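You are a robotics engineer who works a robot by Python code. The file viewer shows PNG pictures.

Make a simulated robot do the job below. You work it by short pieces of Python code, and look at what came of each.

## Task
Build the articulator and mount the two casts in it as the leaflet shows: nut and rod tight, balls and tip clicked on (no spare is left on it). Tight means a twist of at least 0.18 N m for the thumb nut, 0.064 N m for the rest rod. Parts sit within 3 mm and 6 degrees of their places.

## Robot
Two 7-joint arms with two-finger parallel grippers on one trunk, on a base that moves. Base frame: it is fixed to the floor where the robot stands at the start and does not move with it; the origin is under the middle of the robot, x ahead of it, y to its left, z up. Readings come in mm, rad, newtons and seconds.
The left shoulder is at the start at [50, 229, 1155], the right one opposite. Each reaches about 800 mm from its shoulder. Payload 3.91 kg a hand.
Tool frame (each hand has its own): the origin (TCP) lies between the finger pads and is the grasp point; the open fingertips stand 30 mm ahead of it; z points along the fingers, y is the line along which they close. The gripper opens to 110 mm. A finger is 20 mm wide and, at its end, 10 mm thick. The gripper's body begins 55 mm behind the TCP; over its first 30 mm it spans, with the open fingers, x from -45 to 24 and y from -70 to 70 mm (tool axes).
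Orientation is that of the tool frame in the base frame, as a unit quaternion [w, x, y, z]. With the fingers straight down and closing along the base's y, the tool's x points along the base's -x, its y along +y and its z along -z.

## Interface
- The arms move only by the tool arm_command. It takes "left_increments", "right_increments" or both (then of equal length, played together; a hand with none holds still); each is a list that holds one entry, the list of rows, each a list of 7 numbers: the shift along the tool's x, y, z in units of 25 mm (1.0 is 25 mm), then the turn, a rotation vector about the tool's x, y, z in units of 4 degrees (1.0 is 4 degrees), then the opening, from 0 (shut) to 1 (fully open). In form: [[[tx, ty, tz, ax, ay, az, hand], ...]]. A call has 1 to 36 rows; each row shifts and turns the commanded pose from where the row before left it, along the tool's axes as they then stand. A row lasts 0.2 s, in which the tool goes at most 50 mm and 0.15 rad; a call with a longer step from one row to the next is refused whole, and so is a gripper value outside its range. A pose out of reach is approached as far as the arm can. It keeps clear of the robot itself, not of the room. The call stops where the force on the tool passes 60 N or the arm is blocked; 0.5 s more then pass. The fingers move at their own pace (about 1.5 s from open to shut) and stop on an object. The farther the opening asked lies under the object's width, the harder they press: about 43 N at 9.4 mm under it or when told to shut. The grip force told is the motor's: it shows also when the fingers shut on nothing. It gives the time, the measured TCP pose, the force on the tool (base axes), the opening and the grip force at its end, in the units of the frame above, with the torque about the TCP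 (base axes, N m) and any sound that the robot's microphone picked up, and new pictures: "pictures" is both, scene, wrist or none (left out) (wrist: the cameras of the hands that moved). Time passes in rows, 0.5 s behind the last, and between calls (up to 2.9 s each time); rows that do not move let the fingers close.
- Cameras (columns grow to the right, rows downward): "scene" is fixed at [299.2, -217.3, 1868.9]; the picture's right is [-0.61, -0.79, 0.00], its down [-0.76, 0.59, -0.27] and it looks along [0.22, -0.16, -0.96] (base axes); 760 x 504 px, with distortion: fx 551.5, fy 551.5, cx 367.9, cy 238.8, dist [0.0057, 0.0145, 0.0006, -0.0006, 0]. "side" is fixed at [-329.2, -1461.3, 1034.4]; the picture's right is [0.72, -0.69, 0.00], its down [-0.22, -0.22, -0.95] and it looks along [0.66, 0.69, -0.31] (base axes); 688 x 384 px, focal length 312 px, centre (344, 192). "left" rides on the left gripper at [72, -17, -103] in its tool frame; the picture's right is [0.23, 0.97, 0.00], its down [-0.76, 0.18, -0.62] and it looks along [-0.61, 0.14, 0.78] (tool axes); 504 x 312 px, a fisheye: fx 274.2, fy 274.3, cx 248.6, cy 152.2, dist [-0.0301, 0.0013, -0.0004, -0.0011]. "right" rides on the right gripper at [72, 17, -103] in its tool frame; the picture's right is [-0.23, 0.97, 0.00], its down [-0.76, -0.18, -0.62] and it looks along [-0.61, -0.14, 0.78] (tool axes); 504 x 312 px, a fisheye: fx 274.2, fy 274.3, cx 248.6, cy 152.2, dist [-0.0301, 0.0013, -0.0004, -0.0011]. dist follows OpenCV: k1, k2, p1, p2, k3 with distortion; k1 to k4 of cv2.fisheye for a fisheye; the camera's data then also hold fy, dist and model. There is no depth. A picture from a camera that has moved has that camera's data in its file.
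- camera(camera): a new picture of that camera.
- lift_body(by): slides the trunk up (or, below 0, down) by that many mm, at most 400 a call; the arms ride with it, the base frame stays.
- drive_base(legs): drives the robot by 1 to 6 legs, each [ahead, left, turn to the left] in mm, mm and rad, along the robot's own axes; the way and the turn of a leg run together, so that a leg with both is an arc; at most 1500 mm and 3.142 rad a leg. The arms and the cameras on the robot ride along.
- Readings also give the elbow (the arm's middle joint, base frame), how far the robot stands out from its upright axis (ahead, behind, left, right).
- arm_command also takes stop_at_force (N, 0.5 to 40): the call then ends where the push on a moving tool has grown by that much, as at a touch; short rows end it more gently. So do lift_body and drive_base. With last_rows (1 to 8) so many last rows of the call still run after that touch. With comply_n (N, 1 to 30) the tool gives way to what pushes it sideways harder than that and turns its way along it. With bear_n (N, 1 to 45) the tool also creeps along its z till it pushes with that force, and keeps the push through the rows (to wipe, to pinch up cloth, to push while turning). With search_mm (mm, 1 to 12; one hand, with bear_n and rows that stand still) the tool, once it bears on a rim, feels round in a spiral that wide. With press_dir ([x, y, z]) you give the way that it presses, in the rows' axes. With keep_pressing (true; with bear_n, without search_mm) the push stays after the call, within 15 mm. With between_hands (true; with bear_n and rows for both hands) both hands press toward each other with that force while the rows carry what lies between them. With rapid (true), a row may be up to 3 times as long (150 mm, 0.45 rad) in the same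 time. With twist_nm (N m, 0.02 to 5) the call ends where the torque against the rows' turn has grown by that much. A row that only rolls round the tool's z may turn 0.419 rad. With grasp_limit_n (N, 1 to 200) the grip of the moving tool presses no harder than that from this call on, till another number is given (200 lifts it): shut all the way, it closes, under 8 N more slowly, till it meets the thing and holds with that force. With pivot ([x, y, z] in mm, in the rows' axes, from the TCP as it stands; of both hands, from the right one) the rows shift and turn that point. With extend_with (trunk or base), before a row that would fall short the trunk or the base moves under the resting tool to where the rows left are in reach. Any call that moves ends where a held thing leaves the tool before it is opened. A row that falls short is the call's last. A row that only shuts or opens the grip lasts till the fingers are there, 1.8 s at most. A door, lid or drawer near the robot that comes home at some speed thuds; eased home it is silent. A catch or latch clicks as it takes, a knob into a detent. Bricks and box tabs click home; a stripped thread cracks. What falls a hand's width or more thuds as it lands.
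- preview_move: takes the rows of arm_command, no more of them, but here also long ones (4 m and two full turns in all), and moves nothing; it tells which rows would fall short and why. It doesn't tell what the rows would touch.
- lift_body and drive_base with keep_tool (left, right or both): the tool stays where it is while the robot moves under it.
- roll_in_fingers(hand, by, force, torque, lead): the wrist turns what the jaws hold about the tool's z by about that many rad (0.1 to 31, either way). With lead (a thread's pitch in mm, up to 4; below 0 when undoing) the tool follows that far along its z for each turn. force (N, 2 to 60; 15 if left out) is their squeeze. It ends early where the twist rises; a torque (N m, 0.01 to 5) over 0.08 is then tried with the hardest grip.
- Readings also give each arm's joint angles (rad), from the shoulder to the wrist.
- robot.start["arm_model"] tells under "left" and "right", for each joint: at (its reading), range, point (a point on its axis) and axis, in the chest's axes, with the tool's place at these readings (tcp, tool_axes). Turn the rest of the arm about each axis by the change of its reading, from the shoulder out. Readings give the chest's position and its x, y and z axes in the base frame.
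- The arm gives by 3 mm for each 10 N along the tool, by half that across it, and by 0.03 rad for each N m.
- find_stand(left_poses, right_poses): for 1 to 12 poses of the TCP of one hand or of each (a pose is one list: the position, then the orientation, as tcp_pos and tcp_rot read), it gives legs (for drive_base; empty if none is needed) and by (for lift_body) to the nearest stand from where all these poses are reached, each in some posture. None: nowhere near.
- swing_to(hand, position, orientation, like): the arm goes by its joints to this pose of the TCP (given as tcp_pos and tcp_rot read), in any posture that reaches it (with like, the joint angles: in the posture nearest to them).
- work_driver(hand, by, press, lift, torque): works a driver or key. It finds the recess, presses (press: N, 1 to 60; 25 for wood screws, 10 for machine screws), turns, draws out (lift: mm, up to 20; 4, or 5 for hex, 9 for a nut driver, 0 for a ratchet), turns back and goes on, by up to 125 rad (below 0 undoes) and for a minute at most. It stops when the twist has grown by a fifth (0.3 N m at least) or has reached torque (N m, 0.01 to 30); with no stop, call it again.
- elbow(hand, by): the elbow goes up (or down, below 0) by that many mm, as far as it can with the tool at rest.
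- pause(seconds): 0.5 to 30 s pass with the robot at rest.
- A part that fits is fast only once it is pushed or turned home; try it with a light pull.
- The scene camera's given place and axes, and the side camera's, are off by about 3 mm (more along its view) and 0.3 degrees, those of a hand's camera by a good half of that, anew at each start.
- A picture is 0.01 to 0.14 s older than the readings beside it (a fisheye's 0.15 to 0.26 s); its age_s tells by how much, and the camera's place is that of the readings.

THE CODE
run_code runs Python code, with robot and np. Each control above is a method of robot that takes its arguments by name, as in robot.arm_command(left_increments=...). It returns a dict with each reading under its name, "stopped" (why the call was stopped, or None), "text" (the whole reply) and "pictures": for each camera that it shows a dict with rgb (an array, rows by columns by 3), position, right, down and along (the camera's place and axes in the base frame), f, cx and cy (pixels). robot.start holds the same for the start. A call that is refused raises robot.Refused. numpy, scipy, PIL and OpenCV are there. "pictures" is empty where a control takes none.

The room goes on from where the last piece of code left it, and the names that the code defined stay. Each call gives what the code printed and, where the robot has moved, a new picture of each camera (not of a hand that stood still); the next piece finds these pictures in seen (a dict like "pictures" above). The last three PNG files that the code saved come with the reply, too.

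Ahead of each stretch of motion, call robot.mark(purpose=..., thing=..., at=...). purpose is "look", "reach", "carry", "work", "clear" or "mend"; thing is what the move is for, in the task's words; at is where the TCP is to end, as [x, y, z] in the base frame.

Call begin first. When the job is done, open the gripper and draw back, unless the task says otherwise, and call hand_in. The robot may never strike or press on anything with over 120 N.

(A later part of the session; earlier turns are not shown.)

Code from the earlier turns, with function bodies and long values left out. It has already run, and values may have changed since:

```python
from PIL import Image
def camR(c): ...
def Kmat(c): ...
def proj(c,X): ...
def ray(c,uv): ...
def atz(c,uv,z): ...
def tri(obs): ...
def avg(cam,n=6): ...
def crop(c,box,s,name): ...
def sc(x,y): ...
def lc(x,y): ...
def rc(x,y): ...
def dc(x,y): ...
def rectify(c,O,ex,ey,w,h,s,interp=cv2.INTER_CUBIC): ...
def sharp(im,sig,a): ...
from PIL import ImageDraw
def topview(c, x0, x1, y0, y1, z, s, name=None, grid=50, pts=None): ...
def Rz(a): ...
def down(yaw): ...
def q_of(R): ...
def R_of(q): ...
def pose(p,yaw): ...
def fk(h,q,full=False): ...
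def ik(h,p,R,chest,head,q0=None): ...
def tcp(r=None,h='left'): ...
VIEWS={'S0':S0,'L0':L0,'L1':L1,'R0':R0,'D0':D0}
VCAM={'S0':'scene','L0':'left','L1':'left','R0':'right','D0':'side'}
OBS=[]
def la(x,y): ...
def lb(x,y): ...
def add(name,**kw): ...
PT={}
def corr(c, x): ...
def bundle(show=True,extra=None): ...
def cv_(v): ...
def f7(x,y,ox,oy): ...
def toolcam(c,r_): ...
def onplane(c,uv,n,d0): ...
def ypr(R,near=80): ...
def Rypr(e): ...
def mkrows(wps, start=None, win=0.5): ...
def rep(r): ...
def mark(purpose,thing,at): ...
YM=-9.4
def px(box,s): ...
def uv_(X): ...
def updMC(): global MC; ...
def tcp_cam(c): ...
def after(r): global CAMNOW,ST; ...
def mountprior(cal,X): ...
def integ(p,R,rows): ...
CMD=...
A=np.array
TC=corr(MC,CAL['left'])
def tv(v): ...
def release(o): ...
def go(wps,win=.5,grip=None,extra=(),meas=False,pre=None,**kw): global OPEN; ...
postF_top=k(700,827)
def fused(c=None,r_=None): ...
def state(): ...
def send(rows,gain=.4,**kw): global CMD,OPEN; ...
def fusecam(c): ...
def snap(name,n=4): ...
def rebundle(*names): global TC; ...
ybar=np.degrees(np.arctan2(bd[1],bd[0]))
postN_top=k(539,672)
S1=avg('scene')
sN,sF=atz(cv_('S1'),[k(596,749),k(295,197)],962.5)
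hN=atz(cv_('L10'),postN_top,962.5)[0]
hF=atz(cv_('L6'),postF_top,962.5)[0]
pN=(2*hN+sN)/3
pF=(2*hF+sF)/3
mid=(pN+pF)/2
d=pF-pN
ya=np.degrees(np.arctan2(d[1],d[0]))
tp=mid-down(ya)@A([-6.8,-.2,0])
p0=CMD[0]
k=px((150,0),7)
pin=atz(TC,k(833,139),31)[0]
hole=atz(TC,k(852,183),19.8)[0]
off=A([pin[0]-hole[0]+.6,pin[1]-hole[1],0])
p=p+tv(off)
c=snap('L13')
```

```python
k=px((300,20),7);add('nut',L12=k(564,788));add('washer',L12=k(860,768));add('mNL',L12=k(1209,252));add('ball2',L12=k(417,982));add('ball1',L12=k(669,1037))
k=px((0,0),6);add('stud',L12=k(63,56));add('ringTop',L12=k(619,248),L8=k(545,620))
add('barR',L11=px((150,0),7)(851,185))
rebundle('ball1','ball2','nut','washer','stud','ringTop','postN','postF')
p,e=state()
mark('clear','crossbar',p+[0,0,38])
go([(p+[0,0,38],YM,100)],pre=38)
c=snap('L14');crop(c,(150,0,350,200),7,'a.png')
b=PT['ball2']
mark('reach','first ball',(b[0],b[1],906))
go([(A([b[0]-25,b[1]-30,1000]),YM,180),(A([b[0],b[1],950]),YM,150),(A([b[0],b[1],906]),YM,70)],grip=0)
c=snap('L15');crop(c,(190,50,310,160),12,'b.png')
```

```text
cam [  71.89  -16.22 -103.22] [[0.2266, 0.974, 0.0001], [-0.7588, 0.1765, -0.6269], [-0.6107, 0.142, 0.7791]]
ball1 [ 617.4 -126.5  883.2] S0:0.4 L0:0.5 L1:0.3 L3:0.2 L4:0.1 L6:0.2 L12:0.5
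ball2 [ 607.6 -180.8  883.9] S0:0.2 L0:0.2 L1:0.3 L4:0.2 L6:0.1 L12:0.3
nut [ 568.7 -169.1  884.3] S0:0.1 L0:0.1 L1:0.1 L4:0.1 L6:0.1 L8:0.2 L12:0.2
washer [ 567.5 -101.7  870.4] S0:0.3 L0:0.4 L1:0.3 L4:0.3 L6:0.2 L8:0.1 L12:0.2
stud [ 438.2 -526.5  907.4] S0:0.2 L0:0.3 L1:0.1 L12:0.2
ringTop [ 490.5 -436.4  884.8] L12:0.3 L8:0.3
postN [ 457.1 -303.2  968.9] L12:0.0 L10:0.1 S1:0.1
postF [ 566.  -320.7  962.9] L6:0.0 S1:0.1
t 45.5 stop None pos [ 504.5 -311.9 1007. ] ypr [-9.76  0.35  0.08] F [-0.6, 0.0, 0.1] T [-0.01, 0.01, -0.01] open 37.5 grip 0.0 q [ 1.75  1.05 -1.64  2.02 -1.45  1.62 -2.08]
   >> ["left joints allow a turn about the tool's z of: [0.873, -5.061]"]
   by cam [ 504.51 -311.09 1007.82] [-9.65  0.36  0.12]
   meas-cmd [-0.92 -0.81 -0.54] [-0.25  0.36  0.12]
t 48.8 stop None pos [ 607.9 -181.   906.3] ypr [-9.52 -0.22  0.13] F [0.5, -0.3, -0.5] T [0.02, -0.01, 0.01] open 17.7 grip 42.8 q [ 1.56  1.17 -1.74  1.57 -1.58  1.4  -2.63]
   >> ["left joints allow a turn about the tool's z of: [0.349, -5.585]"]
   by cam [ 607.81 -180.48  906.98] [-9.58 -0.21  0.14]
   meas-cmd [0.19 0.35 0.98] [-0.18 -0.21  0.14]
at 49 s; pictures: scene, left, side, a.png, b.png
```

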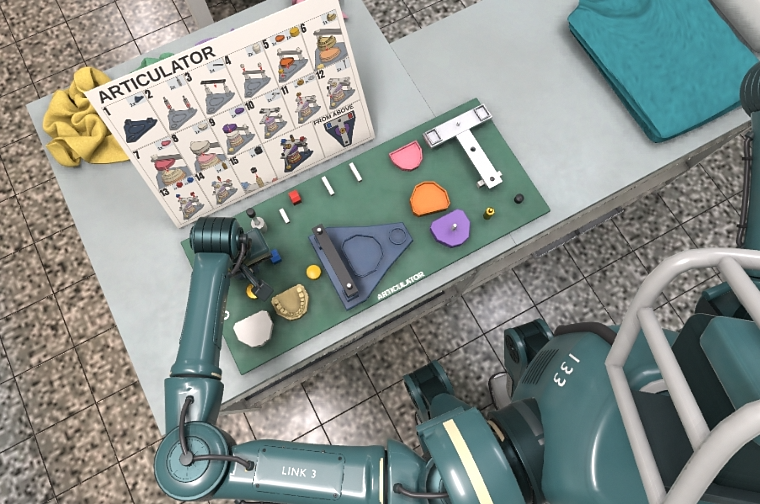

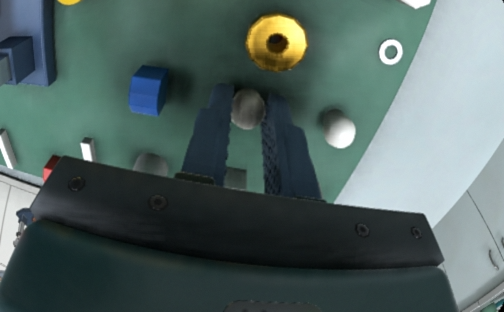

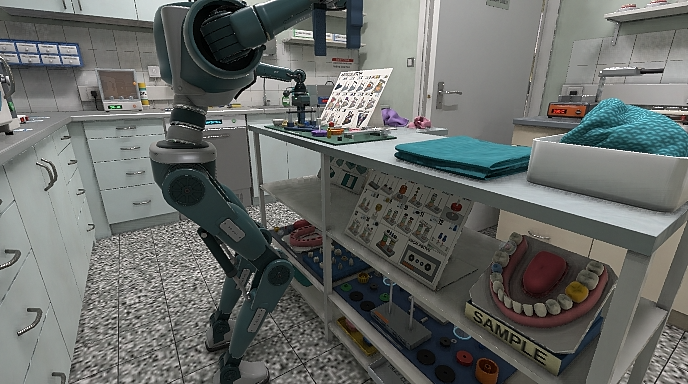

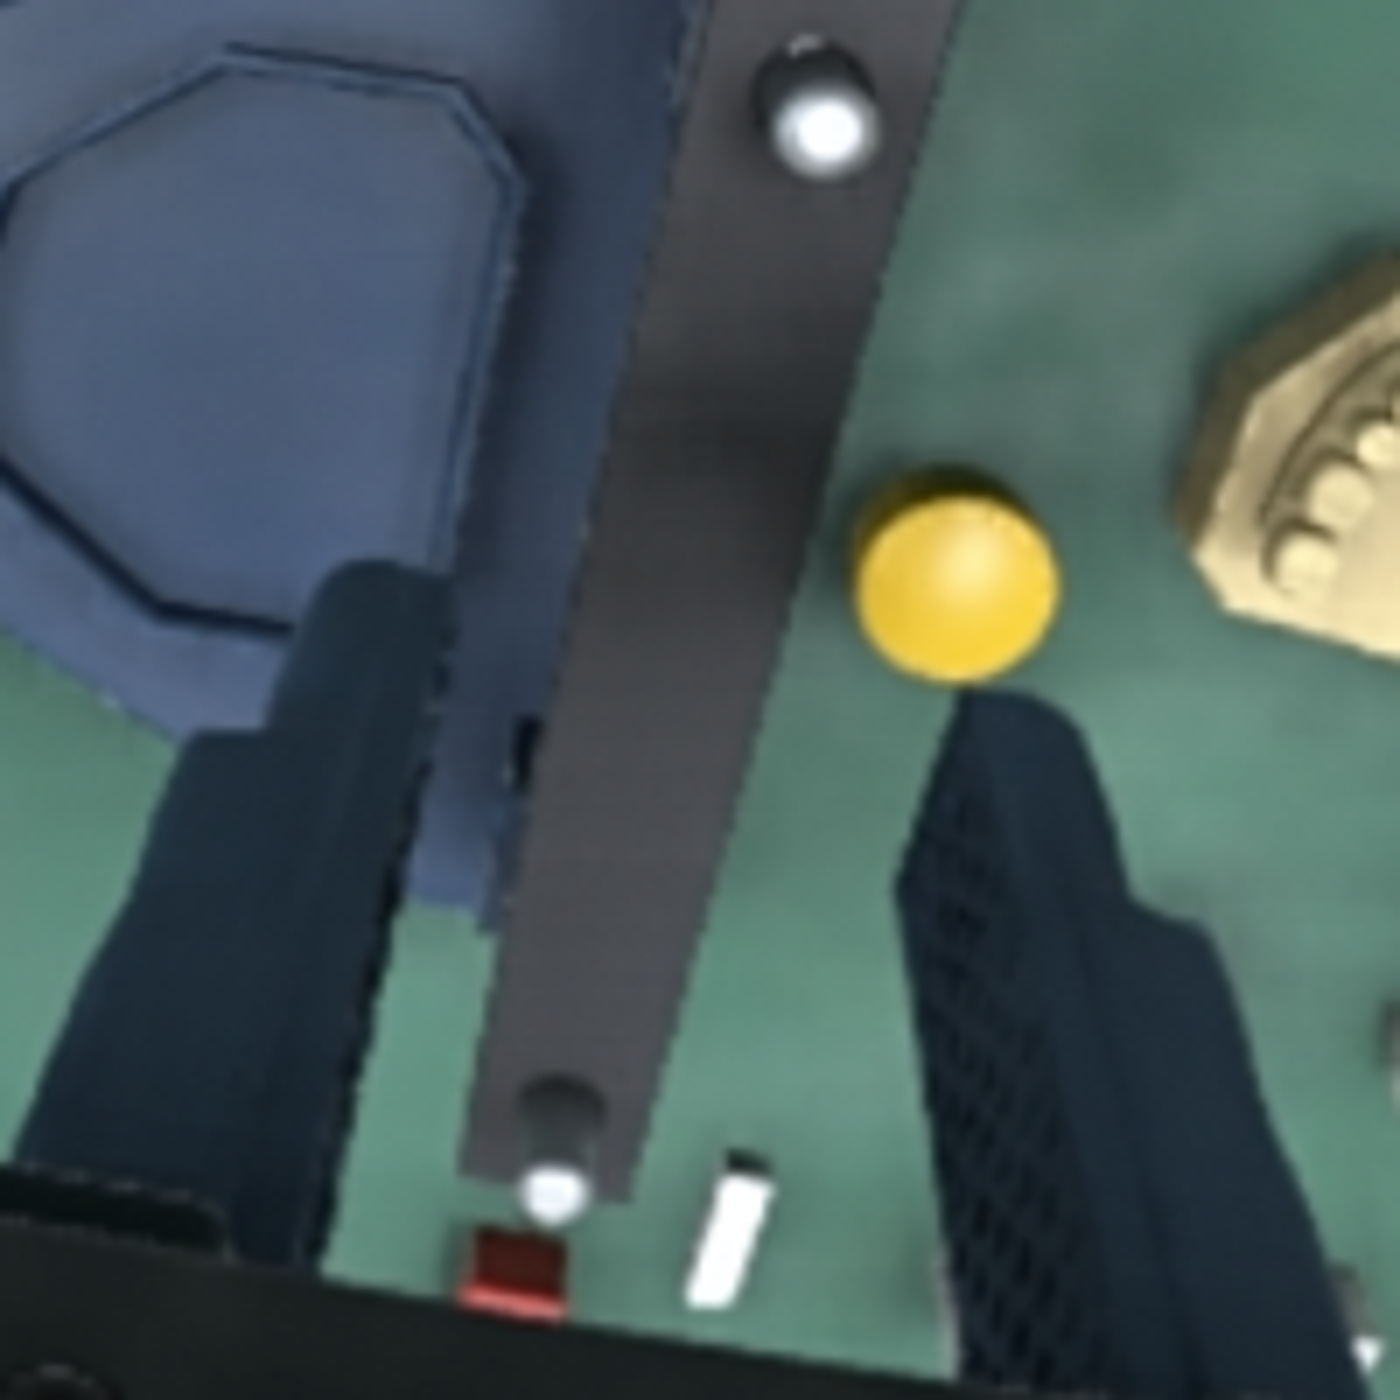

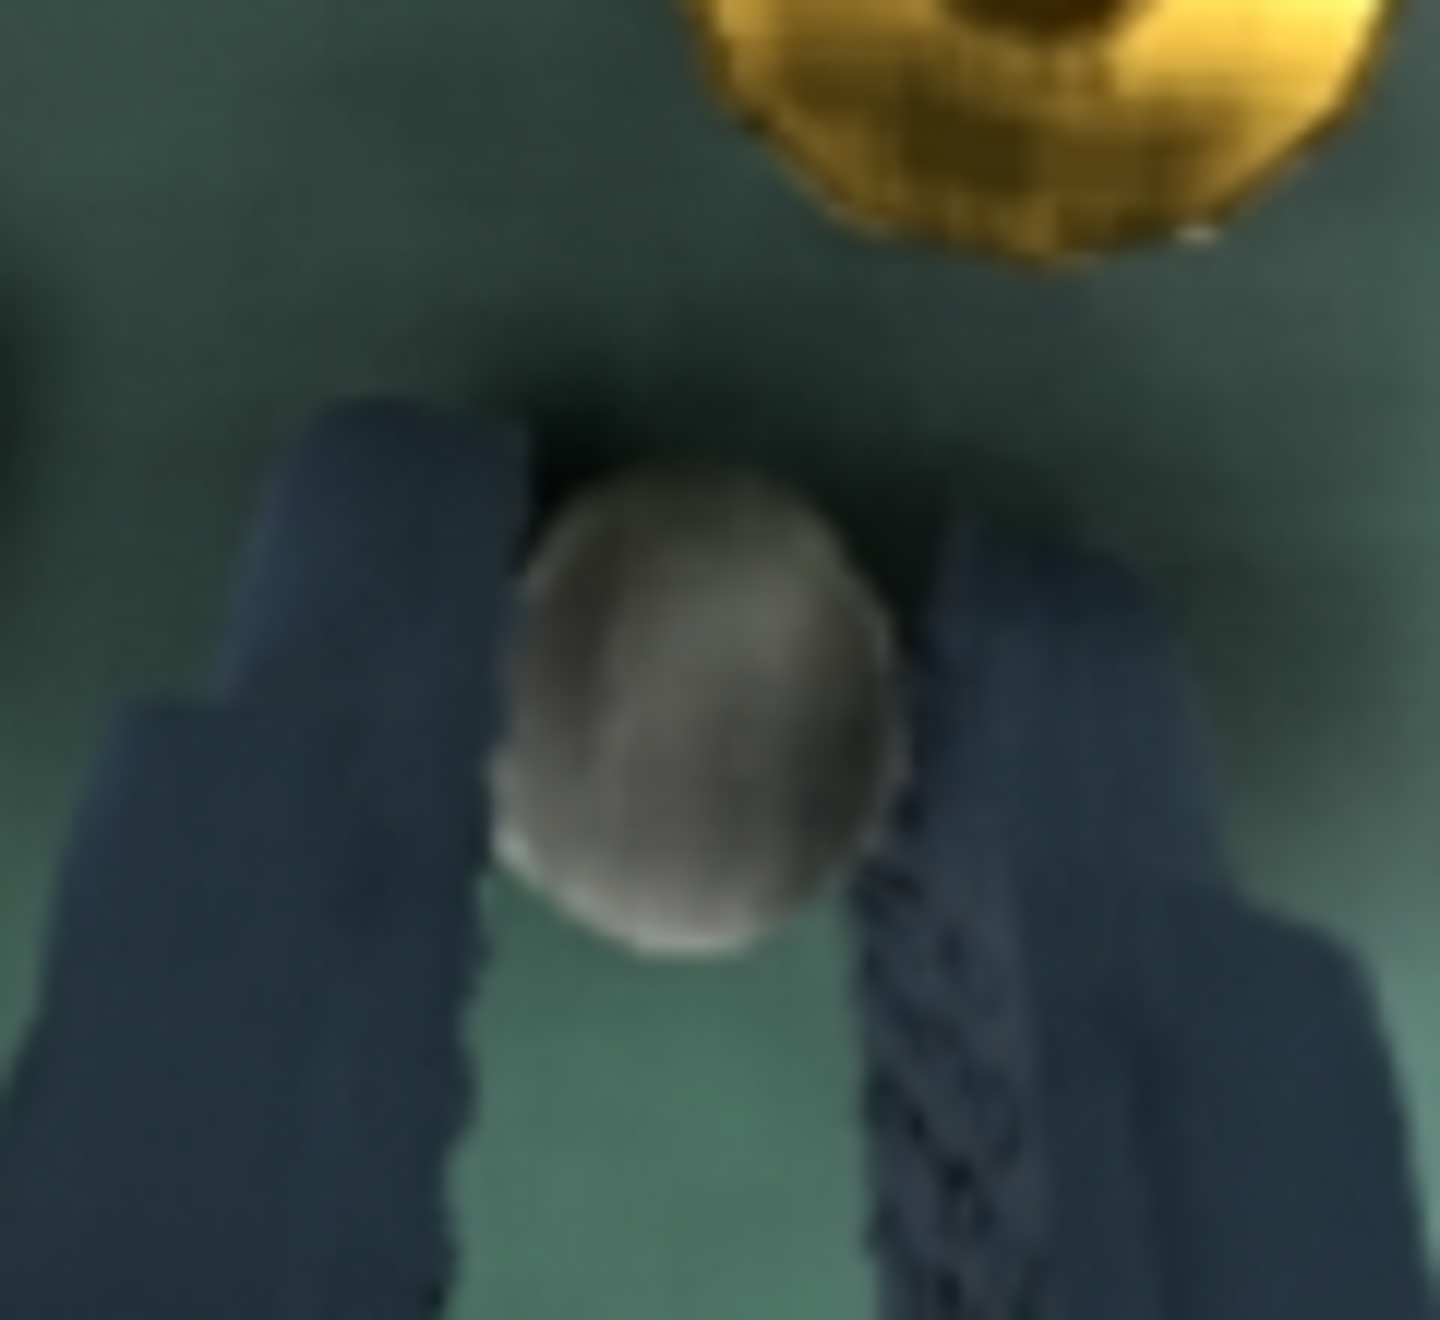

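```python
k=px((190,50),12);print('ball in tool',atz(TC,k(690,742),22.6))
k=px((150,0),7)
add('yellow',L14=k(956,589));add('rimA',L14=k(338,640)) if False else None
OBS[:]=[o for o in OBS if o[0] not in('postN','postF')]
add('nut',L15=(276.5,41.5));
pN,pF=atz(cv_('L14'),[k(826,130),k(553,1195)],962.5);print(pN,pF,np.linalg.norm(pN-pF))
print(atz(cv_('L14'),[k(812,97),k(563,1108)],950.2), atz(cv_('L13'),k(873,243),962.5))
S2=avg('scene');VIEWS['S2']=S2;VCAM['S2']='scene';crop(S2,(290,210,390,320),10,'a.png')
crop(c,(230,0,420,160),7,'b.png')
```

```text
ball in tool [[ 0.11055964 -0.38112502 22.6       ]]
[ 457.79570575 -302.99043194  962.5       ] [ 567.67415566 -321.29495887  962.5       ] 111.39268135740453
[[ 457.14450067 -303.36571804  950.2       ]
 [ 565.97122016 -320.86361949  950.2       ]] [[ 458.7200952  -302.65986146  962.5       ]]
at 49 s; pictures: a.png, b.png
```

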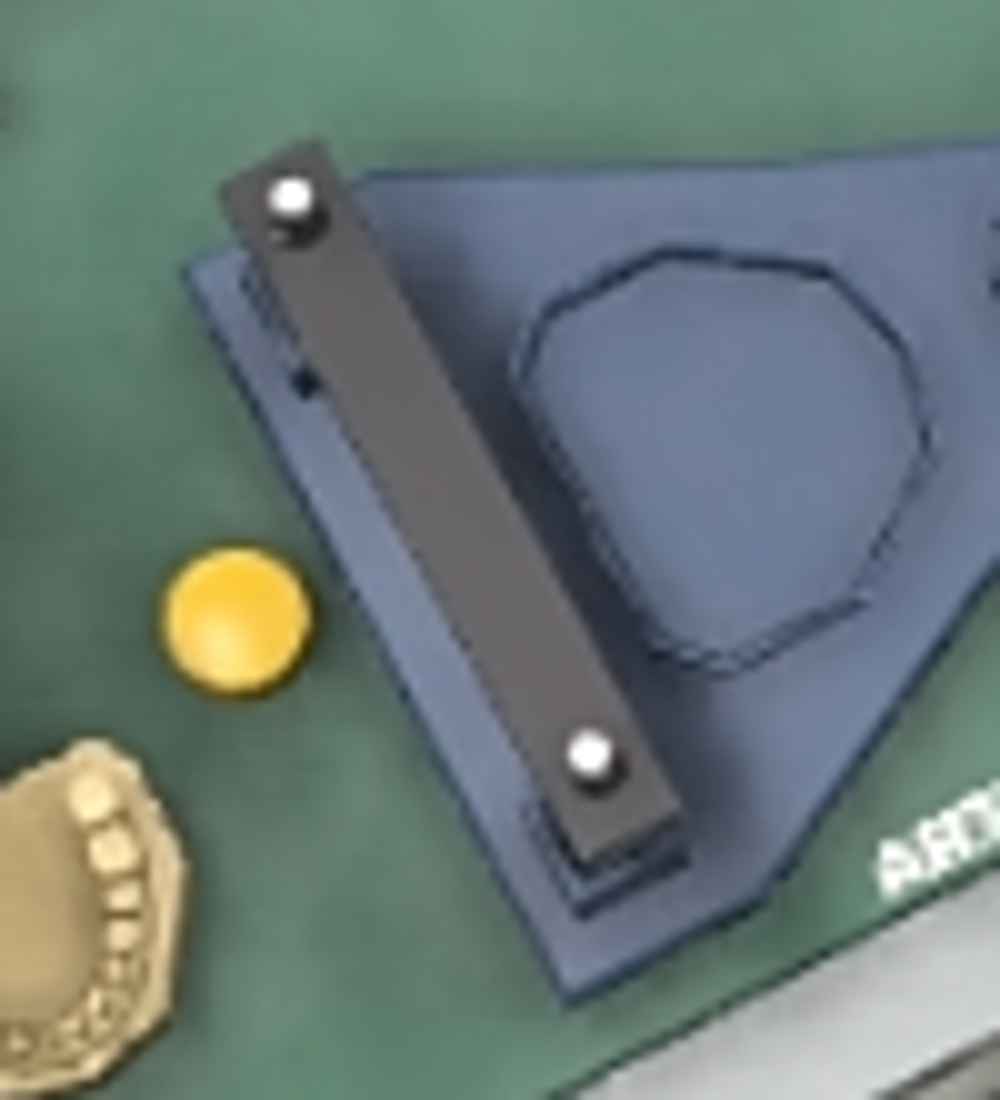

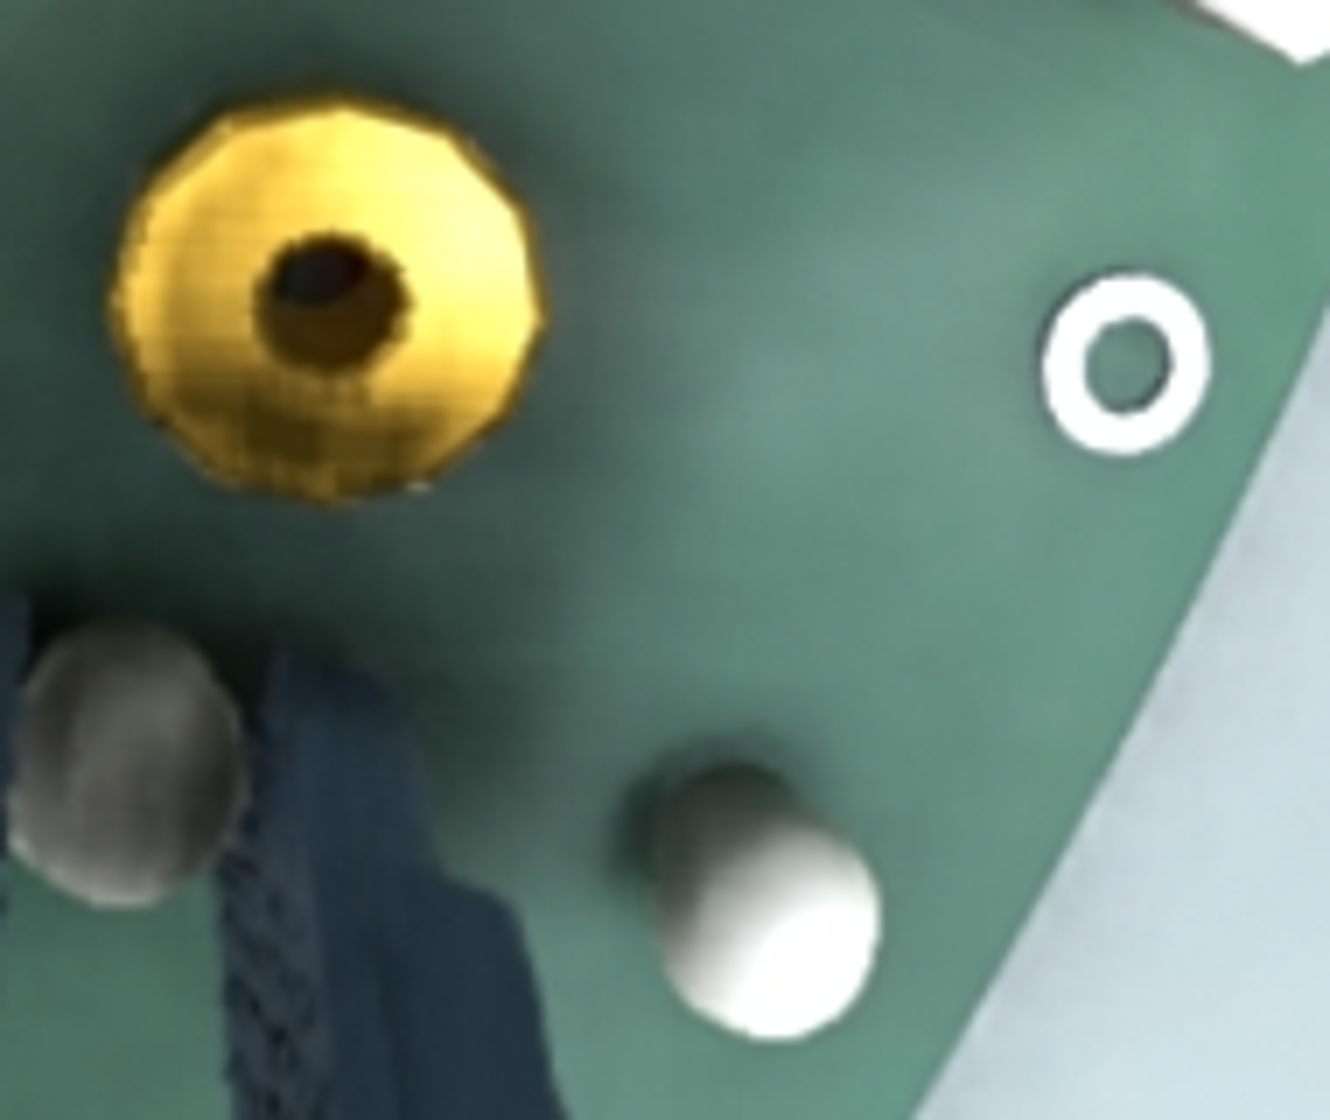

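```python
OBS[:]=[o for o in OBS if not(o[0]=='nut' and o[1]=='L15')]
k=px((230,0),7);add('nut',L15=k(330,302));add('washer',L15=k(1126,365));add('ball1',L15=k(772,930))
k=px((290,210),10);print(atz(cv_('S2'),[k(590,753),k(291,197)],962.5))
pF=A([566.8,-320.8,962.5]);pN=A([458,-303,962.5])
mark('carry','first ball',(pF[0],pF[1],989))
p0=CMD[0]
go([(p0+[0,0,35],YM,90),(A([592,-235,1018]),YM,160),(A([pF[0],pF[1],1022]),YM,150),(A([pF[0],pF[1],1010]),YM,40)])
c=snap('L16');crop(c,(190,30,310,150),12,'b.png')
```

```text
[[ 458.27057624 -302.46162809  962.5       ]
 [ 566.6573504  -320.31521992  962.5       ]]
t 51.5 stop None pos [ 567.9 -320.9 1009.6] ypr [-9.64 -0.22  0.13] F [0.0, -0.6, 0.1] T [0.02, 0.01, -0.03] open 17.7 grip 42.7 q [ 1.73  0.93 -1.65  1.75 -1.47  1.61 -2.22]
   >> ["left joints allow a turn about the tool's z of: [0.698, -5.236]"]
   by cam [ 567.75 -321.44 1009.1 ] [-9.6  -0.19  0.15]
   meas-cmd [ 0.95 -0.64 -0.9 ] [-0.2  -0.19  0.15]
at 52 s; pictures: scene, left, side, b.png
```

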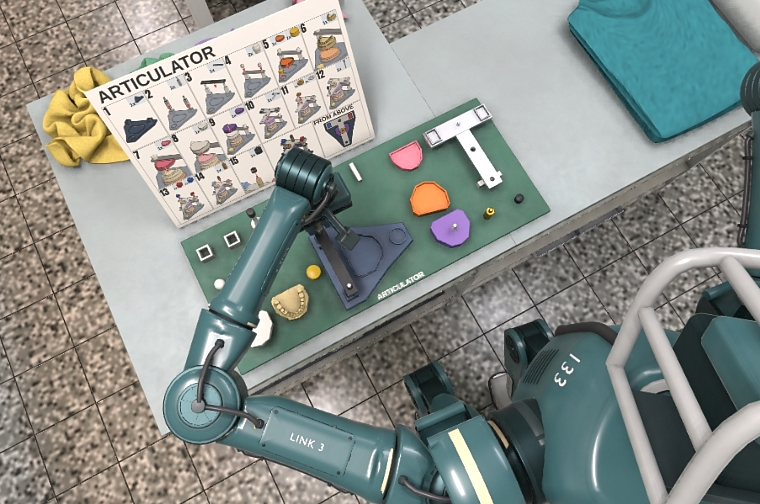

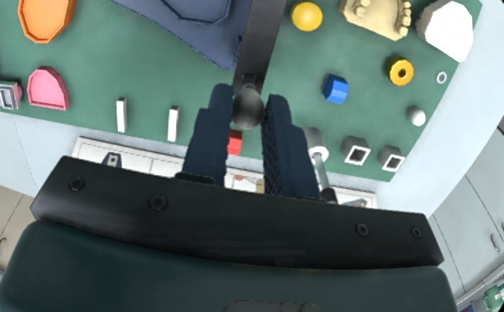

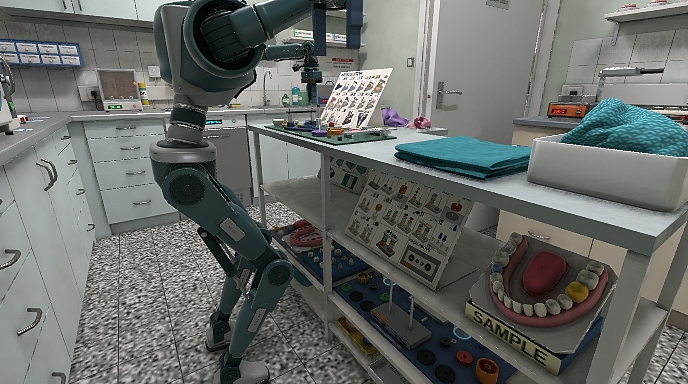

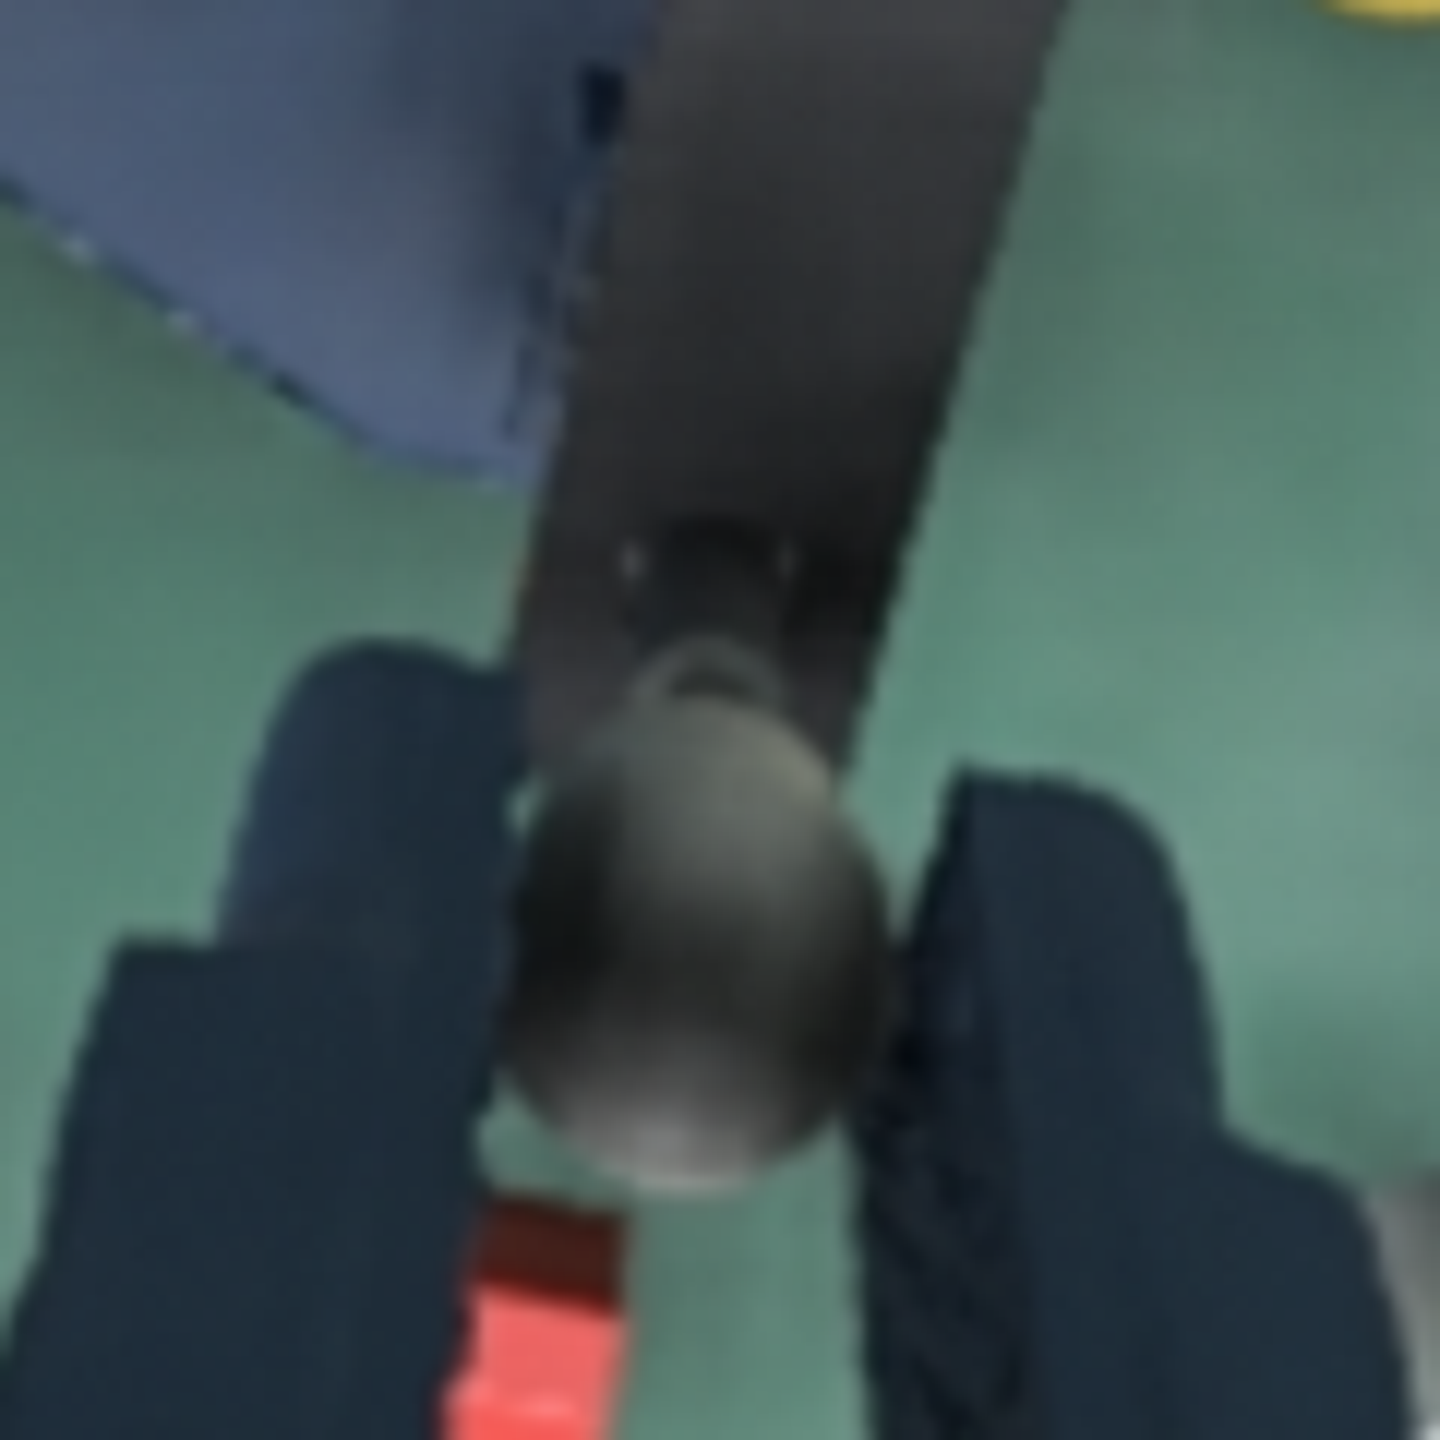

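```python
def circ(cx,cy,z,r,n=40): t=np.linspace(0,2*np.pi,n);return np.c_[cx+r*np.cos(t),cy+r*np.sin(t),np.full(n,float(z))]
def over(img,cam,box,s,curves,name,gam=1.0):
    rgb=(255*(img['rgb']/255.)**gam).astype(np.uint8)
    im=Image.fromarray(rgb).crop(box);im=im.resize((int(im.width*s),int(im.height*s)),Image.BICUBIC);d=ImageDraw.Draw(im)
    cols=[(255,0,0),(0,255,0),(0,255,255),(255,0,255),(255,255,0),(255,128,0)]
    for i,X in enumerate(curves):
        uv=(proj(cam,X)-box[:2]+.5)*s-.5
        if len(uv)==1: d.ellipse([uv[0,0]-3,uv[0,1]-3,uv[0,0]+3,uv[0,1]+3],outline=cols[i%6])
        else: d.line([tuple(a) for a in uv],fill=cols[i%6])
    im.save(name)
def sphere_out(cam,c0,r):
    c0=A(c0,float);d=c0-cam['position'];L=np.linalg.norm(d);d/=L;a=np.cross(d,[0,1,0]);a/=np.linalg.norm(a);b=np.cross(d,a)
    t=np.linspace(0,2*np.pi,50);return c0-d*r*r/L+r*np.sqrt(1-r*r/L/L)*(np.cos(t)[:,None]*a+np.sin(t)[:,None]*b)
k=px((190,30),12);z=1009.4
print(atz(TC,k(708,665),z-962.5),atz(TC,k(708,637),z-961.2),atz(TC,k(712,516),z-950.2),atz(TC,k(708,697),38.6))
x,y=1.0,-.5
over(c,TC,(220,55,280,140),16,[circ(x,y,z-962.5,2.7),circ(x,y,z-961.2,4),circ(x,y,z-950.2,4.7),circ(0,-.3,38.6,7.5),sphere_out(TC,(0,-.3,22.6),10)],'a.png',gam=.6)
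```

```text
[[ 4.45726698 -0.58166663 46.9       ]] [[ 5.39725549 -0.8005425  48.2       ]] [[ 7.54644717 -1.08662647 59.2       ]] [[ 6.54101376 -1.06415673 38.6       ]]
at 52 s; pictures: a.png
```

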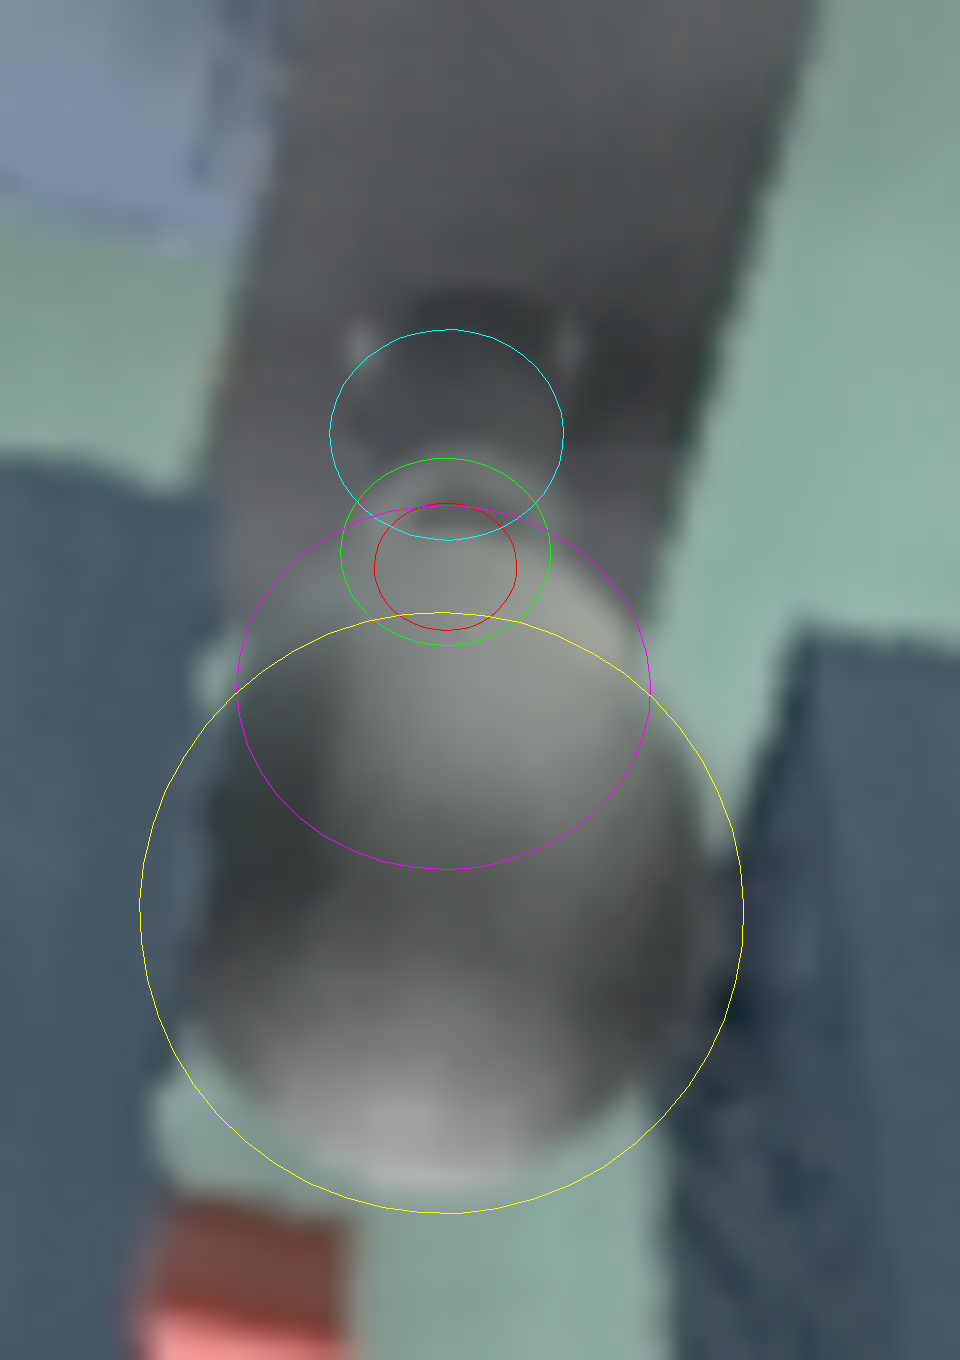

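```python
p,e=state();p=p+tv([1.8,.2,0])
go([(A([p[0],p[1],1004]),e,12),(A([p[0],p[1],985]),e,14)],meas=True,stop_at_force=5)
c=snap('L17');crop(c,(190,30,310,150),10,'b.png')
```

```text
t 54.7 stop stopped in row 12 (left hand): the force on the tool changed by as much as was asked; the commanded pose now lies on the row's line, as far along as the tool got pos [ 565.1 -321.2  986.3] ypr [-9.52 -0.22  0.13] F [-0.2, -0.2, 0.9] T [0.01, 0.0, 0.0] open 17.7 grip 42.8 q [ 1.69  0.94 -1.66  1.77 -1.5   1.57 -2.21]
   >> ["left joints allow a turn about the tool's z of: [0.698, -5.236]", 'heard: snap', "stopped in row 12 (left hand): the force on the tool changed by as much as was asked; the commanded pose now lies on the row's line, as far along as the tool got"]
   by cam [ 565.42 -321.    987.09] [-9.55 -0.22  0.15]
at 55 s; pictures: scene, left, side, b.png
```

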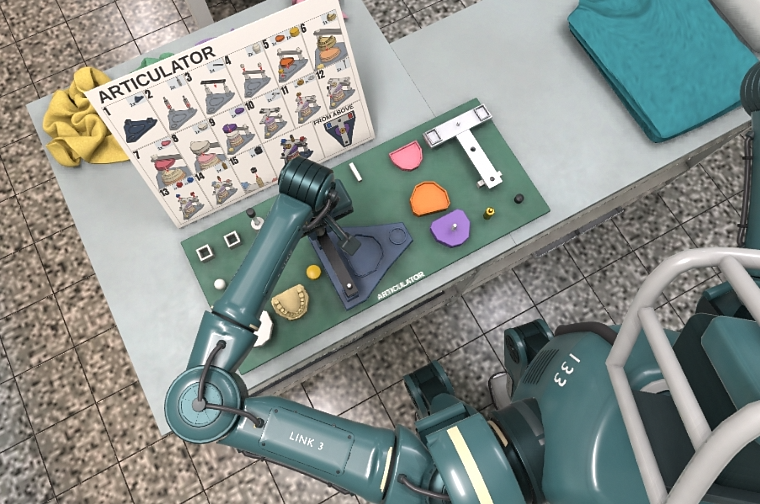

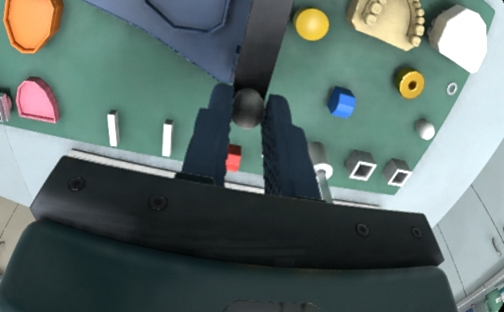

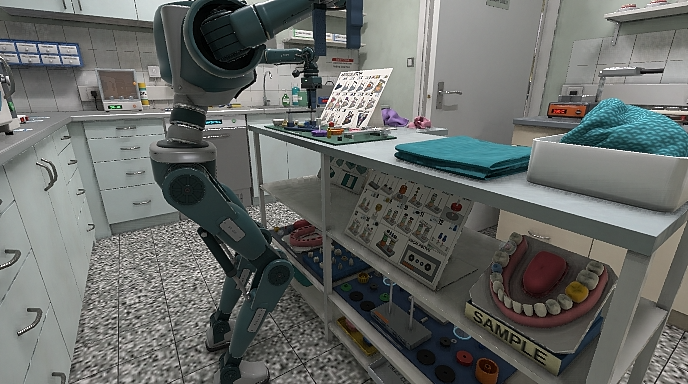

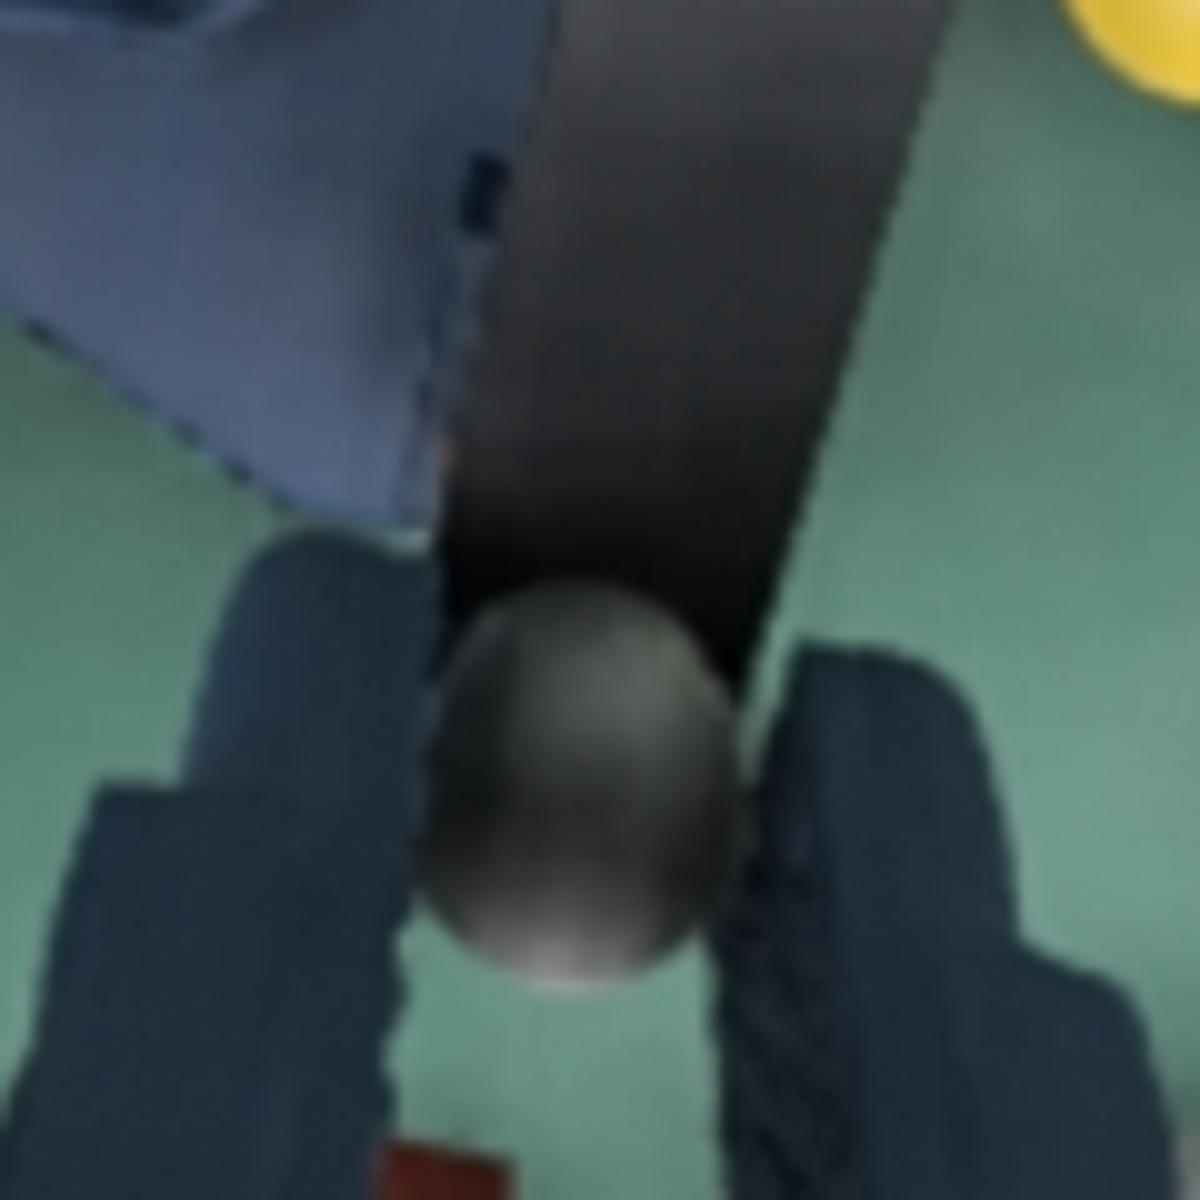

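```python
rebundle('ball1')
p,e=state()
mark('clear','first ball',p+[0,0,32])
go([(p+[0,0,32],YM,100)],pre=36)
c=snap('L18');crop(c,(190,10,310,130),10,'a.png')
b=PT['ball1']
mark('reach','second ball',(b[0],b[1],906))
go([(A([575,-280,1018]),YM,180),(A([b[0]-8,b[1]-20,985]),YM,180),(A([b[0],b[1],945]),YM,150),(A([b[0],b[1],906]),YM,70)],grip=0)
c=snap('L19');crop(c,(190,50,310,160),12,'b.png')
```

```text
cam [  71.9   -16.28 -103.24] [[0.2264, 0.974, -0.0005], [-0.7587, 0.1761, -0.6272], [-0.6108, 0.1424, 0.7789]]
ball1 [ 617.6 -126.4  883.5] S0:0.4 L0:0.5 L1:0.2 L3:0.1 L4:0.1 L6:0.2 L12:0.6 L15:0.3
t 56.5 stop None pos [ 566.  -322.1 1017.8] ypr [-8.95 -0.03 -0.34] F [0.2, -0.5, -0.2] T [-0.01, 0.0, 0.0] open 35.9 grip 0.1 q [ 1.74  0.94 -1.62  1.75 -1.46  1.63 -2.21]
   >> ["left joints allow a turn about the tool's z of: [0.698, -5.236]"]
   by cam [ 565.56 -321.5  1018.02] [-9.    0.01 -0.37]
   meas-cmd [ 0.13 -0.49 -1.06] [ 0.4   0.01 -0.37]
t 59.9 stop None pos [ 616.5 -124.6  904.5] ypr [-9.06  0.25  0.21] F [0.0, 0.3, 0.0] T [-0.02, -0.01, 0.01] open 18.0 grip 42.9 q [ 1.5   1.23 -1.67  1.47 -1.58  1.4  -2.79]
   >> ["left joints allow a turn about the tool's z of: [0.175, -5.76]"]
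   by cam [ 616.67 -124.56  904.74] [-9.1   0.27  0.23]
   meas-cmd [-0.89  1.87 -1.26] [0.3  0.27 0.23]
at 60 s; pictures: scene, left, side, a.png, b.png
```

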